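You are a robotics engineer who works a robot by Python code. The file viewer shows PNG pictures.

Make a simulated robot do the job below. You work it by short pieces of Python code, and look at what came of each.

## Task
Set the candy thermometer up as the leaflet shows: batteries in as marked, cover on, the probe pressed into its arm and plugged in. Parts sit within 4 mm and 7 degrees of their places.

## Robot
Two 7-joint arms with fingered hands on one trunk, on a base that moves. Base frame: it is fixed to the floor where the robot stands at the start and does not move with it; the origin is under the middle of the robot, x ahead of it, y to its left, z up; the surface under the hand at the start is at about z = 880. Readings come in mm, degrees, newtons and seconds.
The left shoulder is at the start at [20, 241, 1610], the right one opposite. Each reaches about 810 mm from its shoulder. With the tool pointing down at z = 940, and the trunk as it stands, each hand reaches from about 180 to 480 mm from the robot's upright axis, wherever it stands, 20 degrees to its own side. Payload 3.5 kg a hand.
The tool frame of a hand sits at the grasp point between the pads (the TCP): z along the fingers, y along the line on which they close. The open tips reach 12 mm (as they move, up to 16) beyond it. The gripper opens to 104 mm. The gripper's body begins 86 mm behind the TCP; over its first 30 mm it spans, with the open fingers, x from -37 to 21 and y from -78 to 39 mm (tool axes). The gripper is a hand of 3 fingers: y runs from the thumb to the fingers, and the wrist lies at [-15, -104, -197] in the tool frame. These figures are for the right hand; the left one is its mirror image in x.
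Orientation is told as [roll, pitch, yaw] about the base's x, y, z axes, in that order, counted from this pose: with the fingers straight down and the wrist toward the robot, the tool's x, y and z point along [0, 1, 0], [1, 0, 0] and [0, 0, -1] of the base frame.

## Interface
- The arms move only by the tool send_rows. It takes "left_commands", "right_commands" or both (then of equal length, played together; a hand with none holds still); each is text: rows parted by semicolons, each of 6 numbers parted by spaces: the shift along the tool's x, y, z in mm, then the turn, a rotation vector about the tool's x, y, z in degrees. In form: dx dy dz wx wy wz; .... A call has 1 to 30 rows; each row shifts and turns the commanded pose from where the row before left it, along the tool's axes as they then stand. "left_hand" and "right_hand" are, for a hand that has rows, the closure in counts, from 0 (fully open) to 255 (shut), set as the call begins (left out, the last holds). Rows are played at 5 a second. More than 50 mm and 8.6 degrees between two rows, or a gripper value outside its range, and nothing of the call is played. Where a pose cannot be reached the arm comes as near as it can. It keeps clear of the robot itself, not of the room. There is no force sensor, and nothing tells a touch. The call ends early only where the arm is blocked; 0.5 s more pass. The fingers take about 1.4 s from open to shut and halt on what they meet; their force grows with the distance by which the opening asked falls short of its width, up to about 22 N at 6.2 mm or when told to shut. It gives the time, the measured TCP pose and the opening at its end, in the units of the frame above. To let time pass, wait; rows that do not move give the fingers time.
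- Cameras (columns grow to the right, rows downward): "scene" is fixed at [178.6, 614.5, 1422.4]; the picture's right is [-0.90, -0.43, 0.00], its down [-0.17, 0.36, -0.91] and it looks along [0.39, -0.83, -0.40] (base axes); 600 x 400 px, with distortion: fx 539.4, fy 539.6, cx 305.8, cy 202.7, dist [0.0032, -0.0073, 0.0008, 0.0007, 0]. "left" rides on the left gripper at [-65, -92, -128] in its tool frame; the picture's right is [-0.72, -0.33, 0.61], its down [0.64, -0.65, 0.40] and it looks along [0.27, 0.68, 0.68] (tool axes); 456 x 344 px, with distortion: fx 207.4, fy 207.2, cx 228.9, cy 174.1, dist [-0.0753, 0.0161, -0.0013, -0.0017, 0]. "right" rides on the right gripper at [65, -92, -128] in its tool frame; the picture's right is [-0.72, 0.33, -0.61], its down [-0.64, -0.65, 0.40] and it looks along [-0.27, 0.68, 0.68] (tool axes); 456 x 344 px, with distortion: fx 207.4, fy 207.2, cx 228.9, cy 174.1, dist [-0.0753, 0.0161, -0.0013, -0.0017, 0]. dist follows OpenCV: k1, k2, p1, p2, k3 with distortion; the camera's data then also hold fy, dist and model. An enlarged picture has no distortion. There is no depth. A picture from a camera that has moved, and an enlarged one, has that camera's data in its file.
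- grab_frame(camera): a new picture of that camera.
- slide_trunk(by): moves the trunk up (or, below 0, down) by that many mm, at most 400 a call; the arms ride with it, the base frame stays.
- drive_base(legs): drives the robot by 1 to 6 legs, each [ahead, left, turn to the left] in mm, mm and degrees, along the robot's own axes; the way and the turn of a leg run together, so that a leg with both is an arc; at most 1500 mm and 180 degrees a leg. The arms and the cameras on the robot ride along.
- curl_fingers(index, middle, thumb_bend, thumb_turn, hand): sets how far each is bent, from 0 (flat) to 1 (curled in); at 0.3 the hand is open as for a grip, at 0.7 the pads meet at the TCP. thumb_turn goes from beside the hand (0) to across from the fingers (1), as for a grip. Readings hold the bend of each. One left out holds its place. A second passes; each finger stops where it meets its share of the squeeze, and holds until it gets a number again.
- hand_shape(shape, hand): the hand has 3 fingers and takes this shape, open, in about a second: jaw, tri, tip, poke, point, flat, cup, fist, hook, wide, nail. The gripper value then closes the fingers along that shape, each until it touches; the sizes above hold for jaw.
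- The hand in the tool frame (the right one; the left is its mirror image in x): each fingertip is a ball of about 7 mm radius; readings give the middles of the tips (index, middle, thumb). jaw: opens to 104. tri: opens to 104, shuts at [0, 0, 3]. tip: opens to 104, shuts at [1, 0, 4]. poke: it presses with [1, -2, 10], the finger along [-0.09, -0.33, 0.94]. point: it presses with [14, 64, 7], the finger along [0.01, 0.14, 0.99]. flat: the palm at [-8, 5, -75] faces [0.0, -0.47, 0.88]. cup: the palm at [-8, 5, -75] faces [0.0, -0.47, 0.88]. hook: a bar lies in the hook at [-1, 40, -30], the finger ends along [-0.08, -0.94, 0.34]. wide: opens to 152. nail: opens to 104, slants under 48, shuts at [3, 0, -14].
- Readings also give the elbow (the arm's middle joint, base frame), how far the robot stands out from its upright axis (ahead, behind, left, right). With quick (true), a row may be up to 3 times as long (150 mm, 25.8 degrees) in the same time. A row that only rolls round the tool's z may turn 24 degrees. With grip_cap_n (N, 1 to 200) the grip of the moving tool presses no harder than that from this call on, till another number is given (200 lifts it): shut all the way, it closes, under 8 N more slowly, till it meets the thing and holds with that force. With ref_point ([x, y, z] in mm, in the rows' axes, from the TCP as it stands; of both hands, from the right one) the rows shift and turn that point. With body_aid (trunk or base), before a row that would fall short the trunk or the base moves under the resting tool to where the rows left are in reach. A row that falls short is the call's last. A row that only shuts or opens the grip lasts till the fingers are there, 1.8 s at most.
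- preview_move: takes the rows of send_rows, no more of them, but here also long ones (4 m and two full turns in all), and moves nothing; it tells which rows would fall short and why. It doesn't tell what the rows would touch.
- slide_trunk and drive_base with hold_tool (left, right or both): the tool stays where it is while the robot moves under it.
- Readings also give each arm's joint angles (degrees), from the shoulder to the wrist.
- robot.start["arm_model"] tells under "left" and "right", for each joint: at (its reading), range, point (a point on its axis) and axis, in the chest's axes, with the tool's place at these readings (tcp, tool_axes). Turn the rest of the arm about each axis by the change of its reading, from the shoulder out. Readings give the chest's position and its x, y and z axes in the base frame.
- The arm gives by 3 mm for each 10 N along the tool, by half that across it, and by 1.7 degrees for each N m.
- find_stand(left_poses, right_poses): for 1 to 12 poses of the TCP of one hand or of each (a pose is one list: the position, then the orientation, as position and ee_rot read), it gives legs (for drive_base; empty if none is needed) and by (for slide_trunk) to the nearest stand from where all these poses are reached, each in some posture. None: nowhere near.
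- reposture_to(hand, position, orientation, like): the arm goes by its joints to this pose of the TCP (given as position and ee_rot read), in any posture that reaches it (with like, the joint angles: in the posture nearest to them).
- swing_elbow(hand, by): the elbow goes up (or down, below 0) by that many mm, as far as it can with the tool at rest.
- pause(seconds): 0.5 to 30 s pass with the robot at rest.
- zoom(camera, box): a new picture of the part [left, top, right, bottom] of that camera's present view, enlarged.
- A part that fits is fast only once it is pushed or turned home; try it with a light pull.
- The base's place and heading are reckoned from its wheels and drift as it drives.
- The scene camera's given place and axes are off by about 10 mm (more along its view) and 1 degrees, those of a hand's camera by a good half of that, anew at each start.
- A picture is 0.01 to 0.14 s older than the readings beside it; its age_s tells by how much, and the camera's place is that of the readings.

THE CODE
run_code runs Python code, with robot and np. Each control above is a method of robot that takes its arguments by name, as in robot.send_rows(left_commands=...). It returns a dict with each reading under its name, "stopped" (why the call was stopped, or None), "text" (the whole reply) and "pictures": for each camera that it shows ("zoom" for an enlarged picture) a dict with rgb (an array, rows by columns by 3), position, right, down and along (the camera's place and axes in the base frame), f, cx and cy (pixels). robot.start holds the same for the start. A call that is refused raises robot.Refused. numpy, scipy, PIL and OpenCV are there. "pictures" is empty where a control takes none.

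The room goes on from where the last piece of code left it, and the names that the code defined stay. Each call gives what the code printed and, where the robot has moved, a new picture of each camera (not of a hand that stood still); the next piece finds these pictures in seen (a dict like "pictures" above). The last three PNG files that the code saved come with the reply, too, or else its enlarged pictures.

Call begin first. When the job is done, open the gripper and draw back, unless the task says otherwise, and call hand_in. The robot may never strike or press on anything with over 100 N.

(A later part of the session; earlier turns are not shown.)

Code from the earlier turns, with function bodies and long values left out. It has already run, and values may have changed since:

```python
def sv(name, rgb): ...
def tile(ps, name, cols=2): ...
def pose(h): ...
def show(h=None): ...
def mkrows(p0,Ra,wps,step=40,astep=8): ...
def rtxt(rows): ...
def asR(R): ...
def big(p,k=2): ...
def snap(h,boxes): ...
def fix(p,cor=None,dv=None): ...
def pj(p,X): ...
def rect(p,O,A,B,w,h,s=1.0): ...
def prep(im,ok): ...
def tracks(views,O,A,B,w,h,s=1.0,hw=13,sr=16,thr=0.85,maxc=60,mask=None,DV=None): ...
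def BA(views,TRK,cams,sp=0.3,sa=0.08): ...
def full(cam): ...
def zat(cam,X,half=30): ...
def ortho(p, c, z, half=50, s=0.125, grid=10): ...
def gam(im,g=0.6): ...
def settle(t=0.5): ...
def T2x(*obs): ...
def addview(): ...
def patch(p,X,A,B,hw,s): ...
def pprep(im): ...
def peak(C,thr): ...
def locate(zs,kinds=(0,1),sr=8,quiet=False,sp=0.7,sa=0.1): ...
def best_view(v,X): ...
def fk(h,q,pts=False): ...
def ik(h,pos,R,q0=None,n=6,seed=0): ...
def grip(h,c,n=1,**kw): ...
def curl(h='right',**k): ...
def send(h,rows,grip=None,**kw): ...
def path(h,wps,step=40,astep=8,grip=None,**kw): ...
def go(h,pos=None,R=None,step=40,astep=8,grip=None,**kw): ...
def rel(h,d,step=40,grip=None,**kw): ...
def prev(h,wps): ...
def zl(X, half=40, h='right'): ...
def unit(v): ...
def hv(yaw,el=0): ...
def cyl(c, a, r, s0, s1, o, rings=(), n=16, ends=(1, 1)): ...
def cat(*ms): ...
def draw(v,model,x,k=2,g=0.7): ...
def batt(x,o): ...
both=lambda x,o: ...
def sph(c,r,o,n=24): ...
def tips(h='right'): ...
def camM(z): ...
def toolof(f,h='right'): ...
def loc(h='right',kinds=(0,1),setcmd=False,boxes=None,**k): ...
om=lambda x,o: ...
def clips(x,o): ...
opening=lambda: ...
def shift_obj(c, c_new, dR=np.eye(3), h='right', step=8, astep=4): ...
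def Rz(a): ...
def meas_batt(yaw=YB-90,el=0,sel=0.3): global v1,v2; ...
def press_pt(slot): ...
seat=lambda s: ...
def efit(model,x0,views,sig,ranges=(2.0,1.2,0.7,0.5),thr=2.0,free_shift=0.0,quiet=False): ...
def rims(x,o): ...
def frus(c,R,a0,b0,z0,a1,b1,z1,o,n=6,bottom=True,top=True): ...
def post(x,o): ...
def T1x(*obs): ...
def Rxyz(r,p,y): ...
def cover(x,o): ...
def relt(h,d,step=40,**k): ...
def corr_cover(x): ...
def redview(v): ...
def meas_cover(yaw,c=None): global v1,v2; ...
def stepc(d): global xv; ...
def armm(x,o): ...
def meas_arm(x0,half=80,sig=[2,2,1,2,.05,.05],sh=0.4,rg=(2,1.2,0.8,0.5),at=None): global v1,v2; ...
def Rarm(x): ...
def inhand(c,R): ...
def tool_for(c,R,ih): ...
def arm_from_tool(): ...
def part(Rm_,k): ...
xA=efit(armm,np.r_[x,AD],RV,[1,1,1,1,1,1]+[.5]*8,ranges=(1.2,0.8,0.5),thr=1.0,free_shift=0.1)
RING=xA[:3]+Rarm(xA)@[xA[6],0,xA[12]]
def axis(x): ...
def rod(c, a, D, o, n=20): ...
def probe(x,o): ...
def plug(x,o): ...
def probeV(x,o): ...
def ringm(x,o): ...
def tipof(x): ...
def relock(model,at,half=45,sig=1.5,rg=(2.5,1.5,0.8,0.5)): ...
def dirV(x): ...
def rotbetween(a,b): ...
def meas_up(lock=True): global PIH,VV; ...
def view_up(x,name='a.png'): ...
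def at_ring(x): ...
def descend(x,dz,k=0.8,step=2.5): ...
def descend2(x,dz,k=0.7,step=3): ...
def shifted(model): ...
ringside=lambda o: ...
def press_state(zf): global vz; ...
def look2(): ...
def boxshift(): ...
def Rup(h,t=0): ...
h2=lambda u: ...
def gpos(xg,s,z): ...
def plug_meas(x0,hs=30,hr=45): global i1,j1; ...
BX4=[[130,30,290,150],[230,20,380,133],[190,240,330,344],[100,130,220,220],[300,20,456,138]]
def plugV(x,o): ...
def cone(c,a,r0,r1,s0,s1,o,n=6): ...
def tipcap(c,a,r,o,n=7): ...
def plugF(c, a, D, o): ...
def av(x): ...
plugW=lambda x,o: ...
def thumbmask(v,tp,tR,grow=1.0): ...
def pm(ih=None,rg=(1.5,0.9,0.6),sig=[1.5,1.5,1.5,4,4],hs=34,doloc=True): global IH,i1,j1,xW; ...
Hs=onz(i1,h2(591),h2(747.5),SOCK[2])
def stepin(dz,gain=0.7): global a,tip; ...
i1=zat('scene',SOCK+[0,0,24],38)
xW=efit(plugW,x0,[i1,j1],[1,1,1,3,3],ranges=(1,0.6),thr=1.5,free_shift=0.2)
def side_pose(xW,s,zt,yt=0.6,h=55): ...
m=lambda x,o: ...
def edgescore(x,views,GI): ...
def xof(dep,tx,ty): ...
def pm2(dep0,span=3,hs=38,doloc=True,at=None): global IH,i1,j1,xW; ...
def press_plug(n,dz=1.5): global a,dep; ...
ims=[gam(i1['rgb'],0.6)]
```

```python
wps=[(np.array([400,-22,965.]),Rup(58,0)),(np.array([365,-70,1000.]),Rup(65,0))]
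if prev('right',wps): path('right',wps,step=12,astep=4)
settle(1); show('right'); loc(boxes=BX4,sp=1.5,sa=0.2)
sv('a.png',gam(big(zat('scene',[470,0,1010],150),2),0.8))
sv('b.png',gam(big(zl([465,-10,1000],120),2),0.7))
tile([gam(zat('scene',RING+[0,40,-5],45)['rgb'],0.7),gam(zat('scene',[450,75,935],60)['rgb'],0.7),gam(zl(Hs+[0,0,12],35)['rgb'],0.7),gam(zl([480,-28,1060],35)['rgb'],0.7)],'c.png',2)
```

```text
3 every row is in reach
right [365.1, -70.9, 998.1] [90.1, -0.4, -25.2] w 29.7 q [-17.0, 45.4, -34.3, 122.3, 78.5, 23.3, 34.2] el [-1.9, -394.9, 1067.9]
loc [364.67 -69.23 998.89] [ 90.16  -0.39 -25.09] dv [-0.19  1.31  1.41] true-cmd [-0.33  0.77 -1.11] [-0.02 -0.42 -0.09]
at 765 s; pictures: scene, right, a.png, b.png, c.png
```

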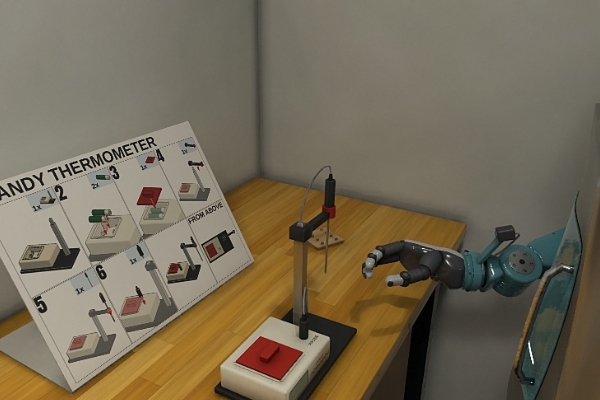

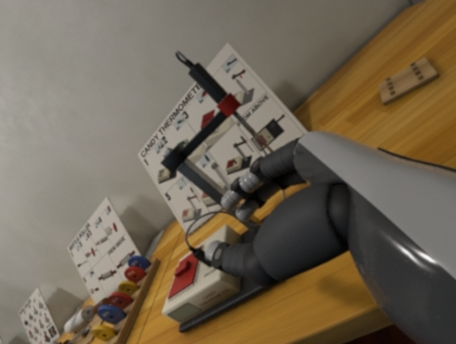

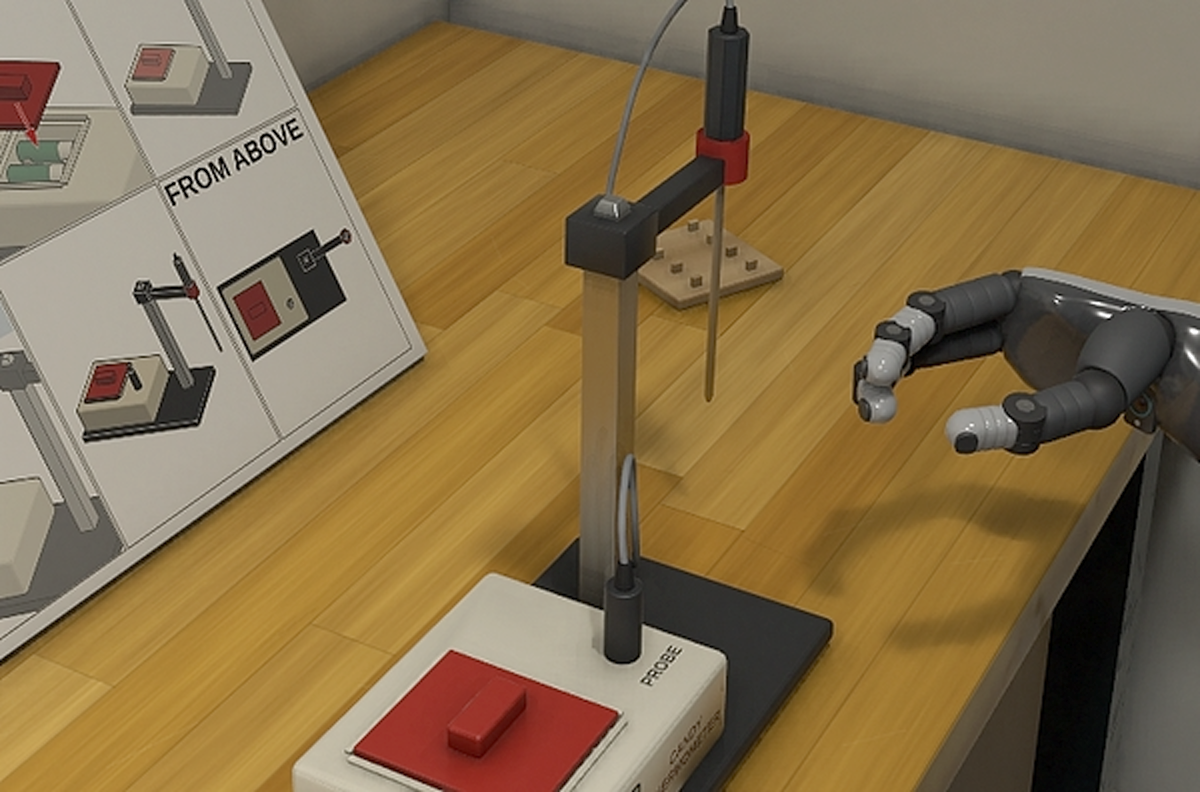

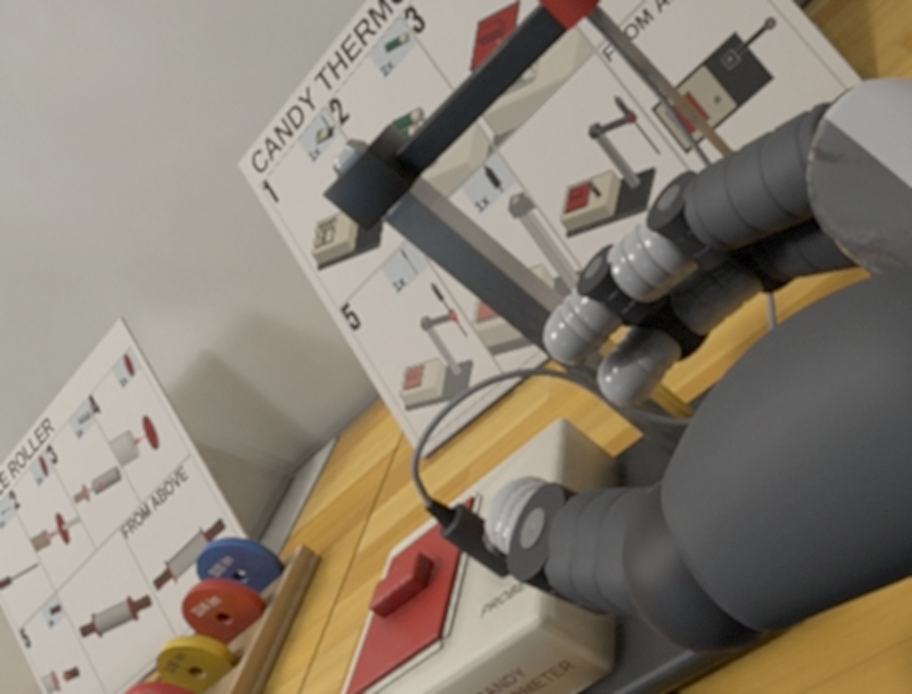

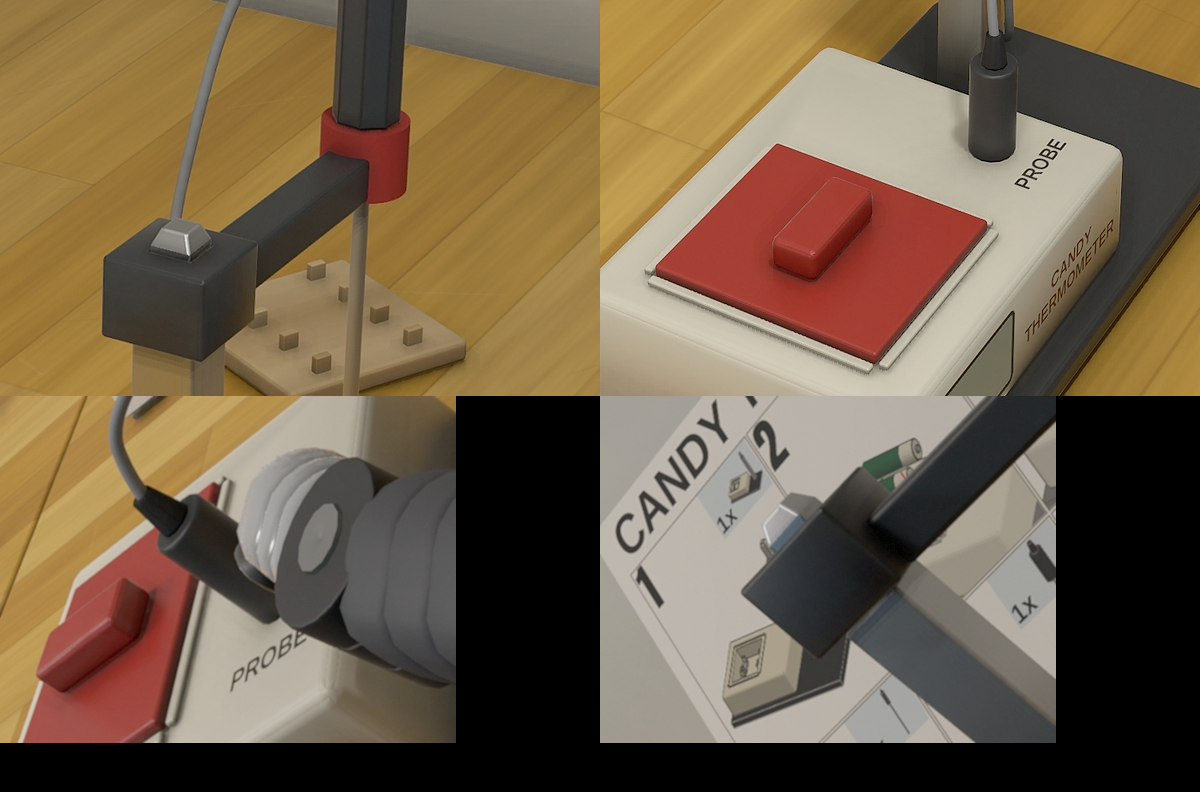

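```python
wps=[(np.array([330,-120,1040.]),Rup(68,0))]
if prev('right',wps): path('right',wps,step=20,astep=4)
grip('right',0,grip_cap_n=200); settle(5); show('right'); loc(boxes=BX4,sp=1.5,sa=0.2)
print(xA)
vs=[zat('scene',RING+[0,40,-5],50),zl(RING+[0,45,-5],60)]
xA2=efit(armm,xA,vs,[1,1,1.5]+[2]*(len(xA)-3),ranges=(2,1.2,0.7),free_shift=0.3)
vp=[zat('scene',RING+[0,0,-35],85),zl(RING+[0,0,-10],70)]
xP=efit(probeV,[*(RING+[0,0,-0.5]),0,1.2],vp,[1,1,1.5,2,2],ranges=(2,1.2,0.7),free_shift=0.3)
vg=[zat('scene',Hs+[0,0,20],34),zl(Hs+[0,0,20],30)]
def mdl(x,o):
    P,T,V=plugW(x,o); return P,T,V&(P[:,2]>Hs[2])
xG=efit(mdl,xW,vg,[1,1,1,2,2],ranges=(1,0.6),free_shift=0.3)
tile([draw(v,armm,xA2,1) for v in vs]+[draw(v,probeV,xP,1) for v in vp]+[gam(v['rgb'],0.7) for v in vg],'a.png',2)
```

```text
2 every row is in reach
0 97.2 [[6.5, 57.9, 3.2], [-10.5, 58.6, 3.8], [-0.6, -59.2, 1.5]] [0.3, 0.3, 0.35, 0.97]
right [330.3, -121.8, 1037.6] [89.7, -0.4, -21.9] w 97.2 q [-27.9, 65.2, -28.0, 131.3, 75.8, 32.3, 46.5] el [4.5, -459.0, 1152.4]
loc [ 329.79 -119.86 1038.72] [ 89.88  -0.35 -21.82] dv [-0.5   0.62  0.92] true-cmd [-0.21  0.14 -1.28] [-0.24 -0.28  0.18]
[ 479.81  -28.15 1052.03  -92.14   -0.3     1.42   95.23   25.27   19.41
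   11.1    10.99   10.99   17.04   11.13]
fit [ 480.57  -27.87 1051.74  -92.08    0.41    1.93   95.14   25.22   19.56
   10.75   11.18   10.9    17.64    5.89] n [129, 125] med mm 0.1 sd [0.26 0.27 0.22 0.04 0.13 0.04 0.08 0.05 0.05 0.09 0.05 0.03 0.06 0.17] ('shift', array([ 0.36, -0.26, -0.  , -0.19]))
fit [ 476.76 -123.78 1066.83    0.06    1.86] n [65, 69] med mm 0.17 sd [0.27 0.27 0.22 0.04 0.04] ('shift', array([-0.05, -0.11,  0.09, -0.  ]))
fit [439.63  39.11 931.11   0.39  -0.07] n [64, 66] med mm 0.07 sd [0.23 0.28 0.25 0.1  0.12] ('shift', array([ 0.03, -0.01,  0.06,  0.01]))
at 791 s; pictures: scene, right, a.png
```

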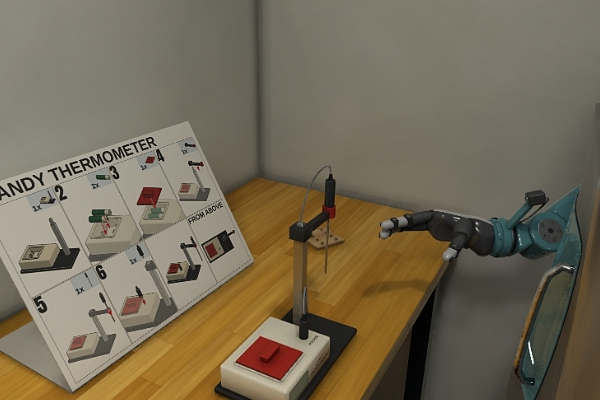

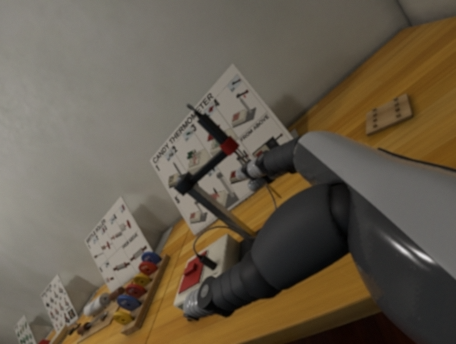

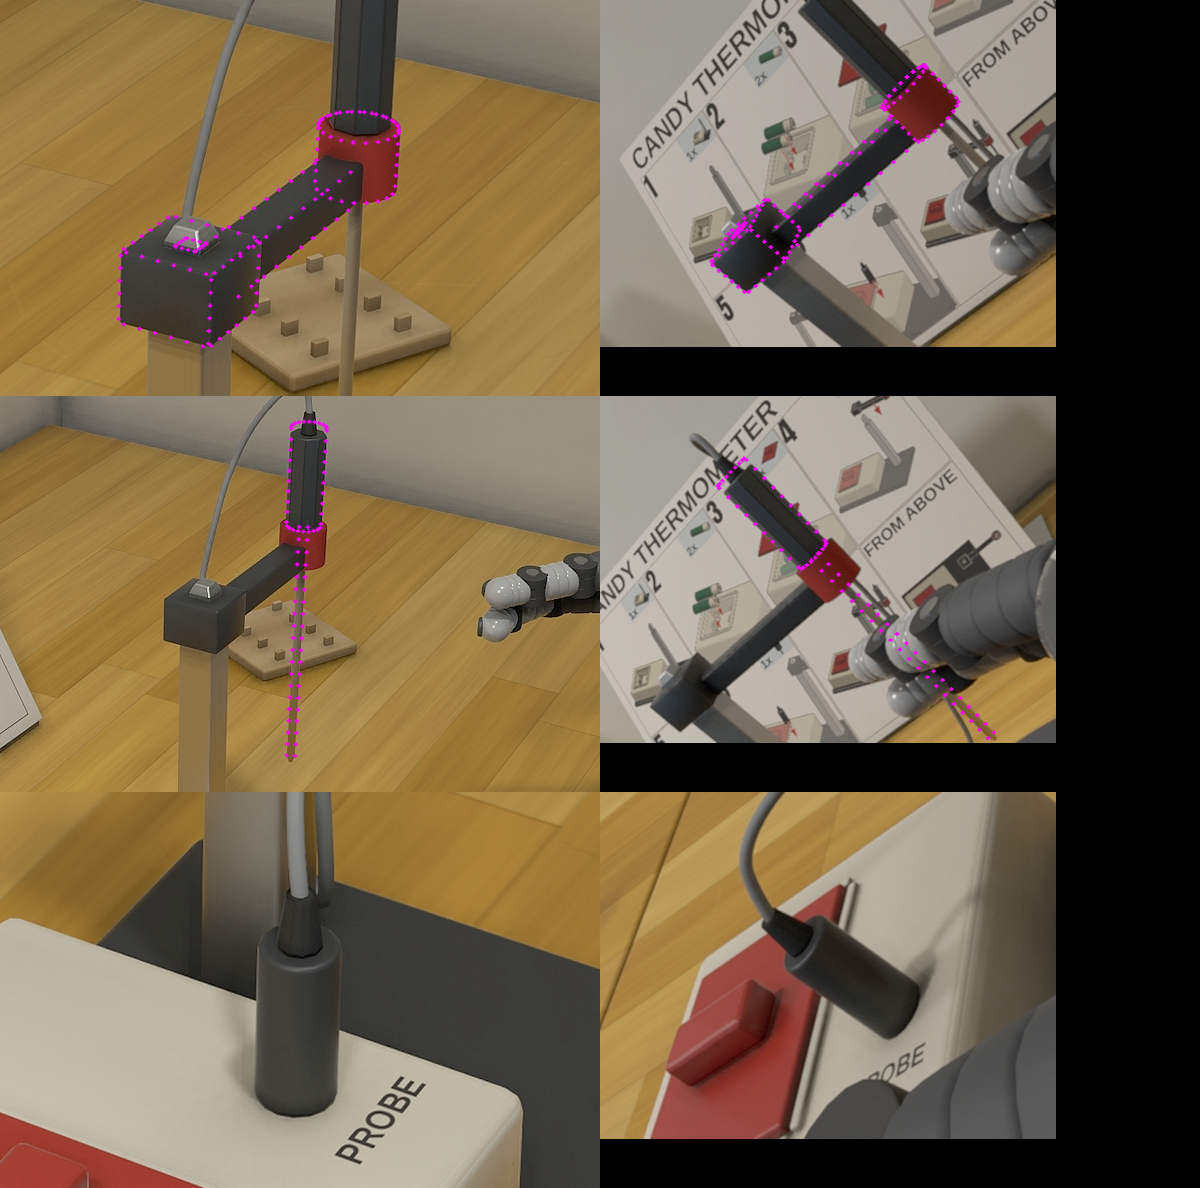

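```python
wps=[(np.array([305,-150,1050.]),Rup(75,0))]
if prev('right',wps): path('right',wps,step=12,astep=3)
settle(2); show('right'); show('left')
sv('a.png',gam(big(zat('scene',[470,0,1020],170),2),0.8))
```

```text
1 every row is in reach
right [305.3, -150.6, 1049.2] [89.6, -0.3, -15.2] w 97.2 q [-33.4, 81.4, -27.7, 130.3, 67.1, 43.5, 62.1] el [45.4, -485.9, 1223.0]
left [125.9, 420.6, 769.7] [0.0, 0.1, 30.1] w 103.7 q [-17.3, 72.4, -70.5, 121.7, -38.4, -70.5, 134.9] el [17.0, 568.7, 1171.5]
at 799 s; pictures: scene, right, a.png
```

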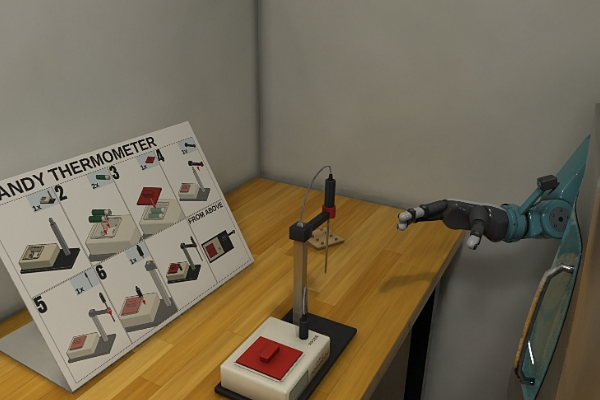

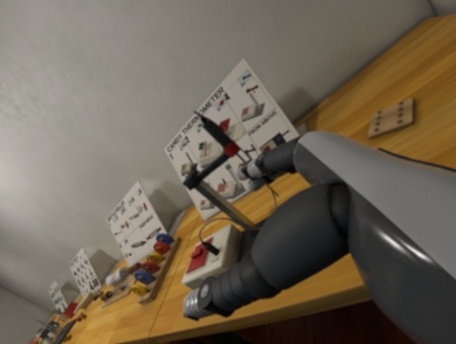

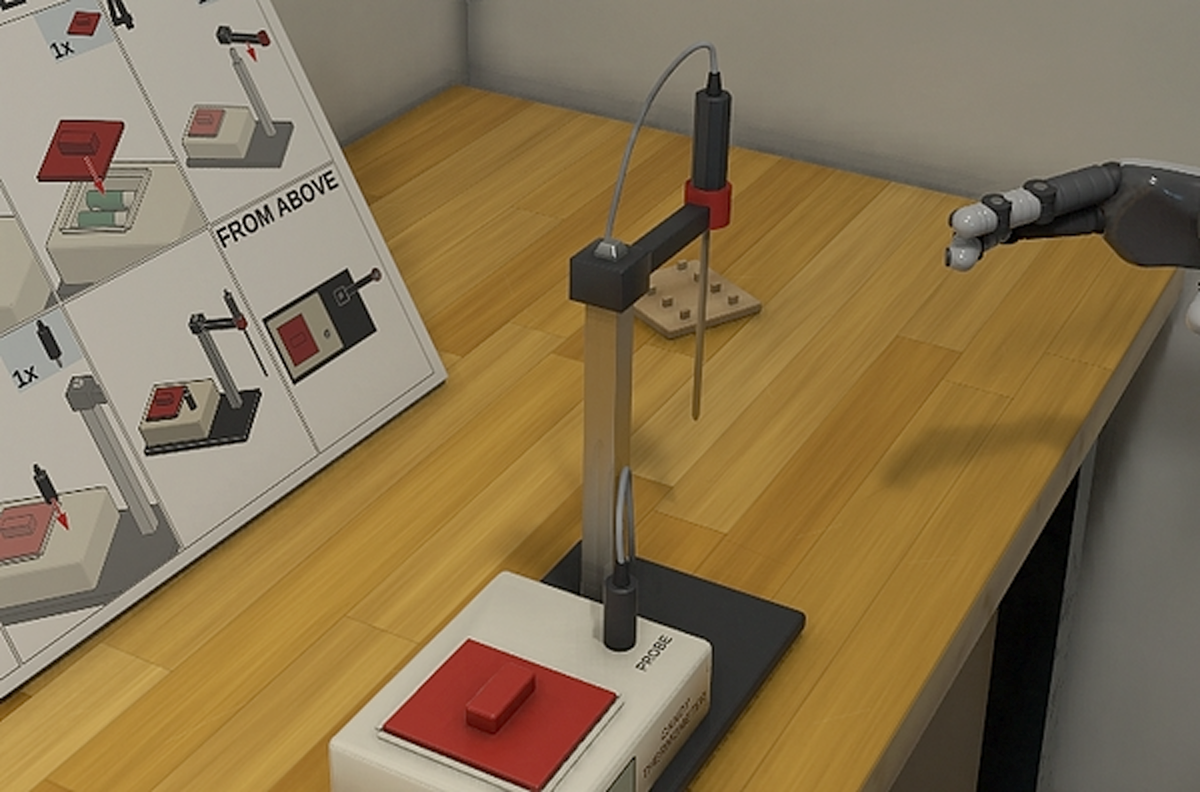

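Request:
hand_in()

```text
Handed in.
```

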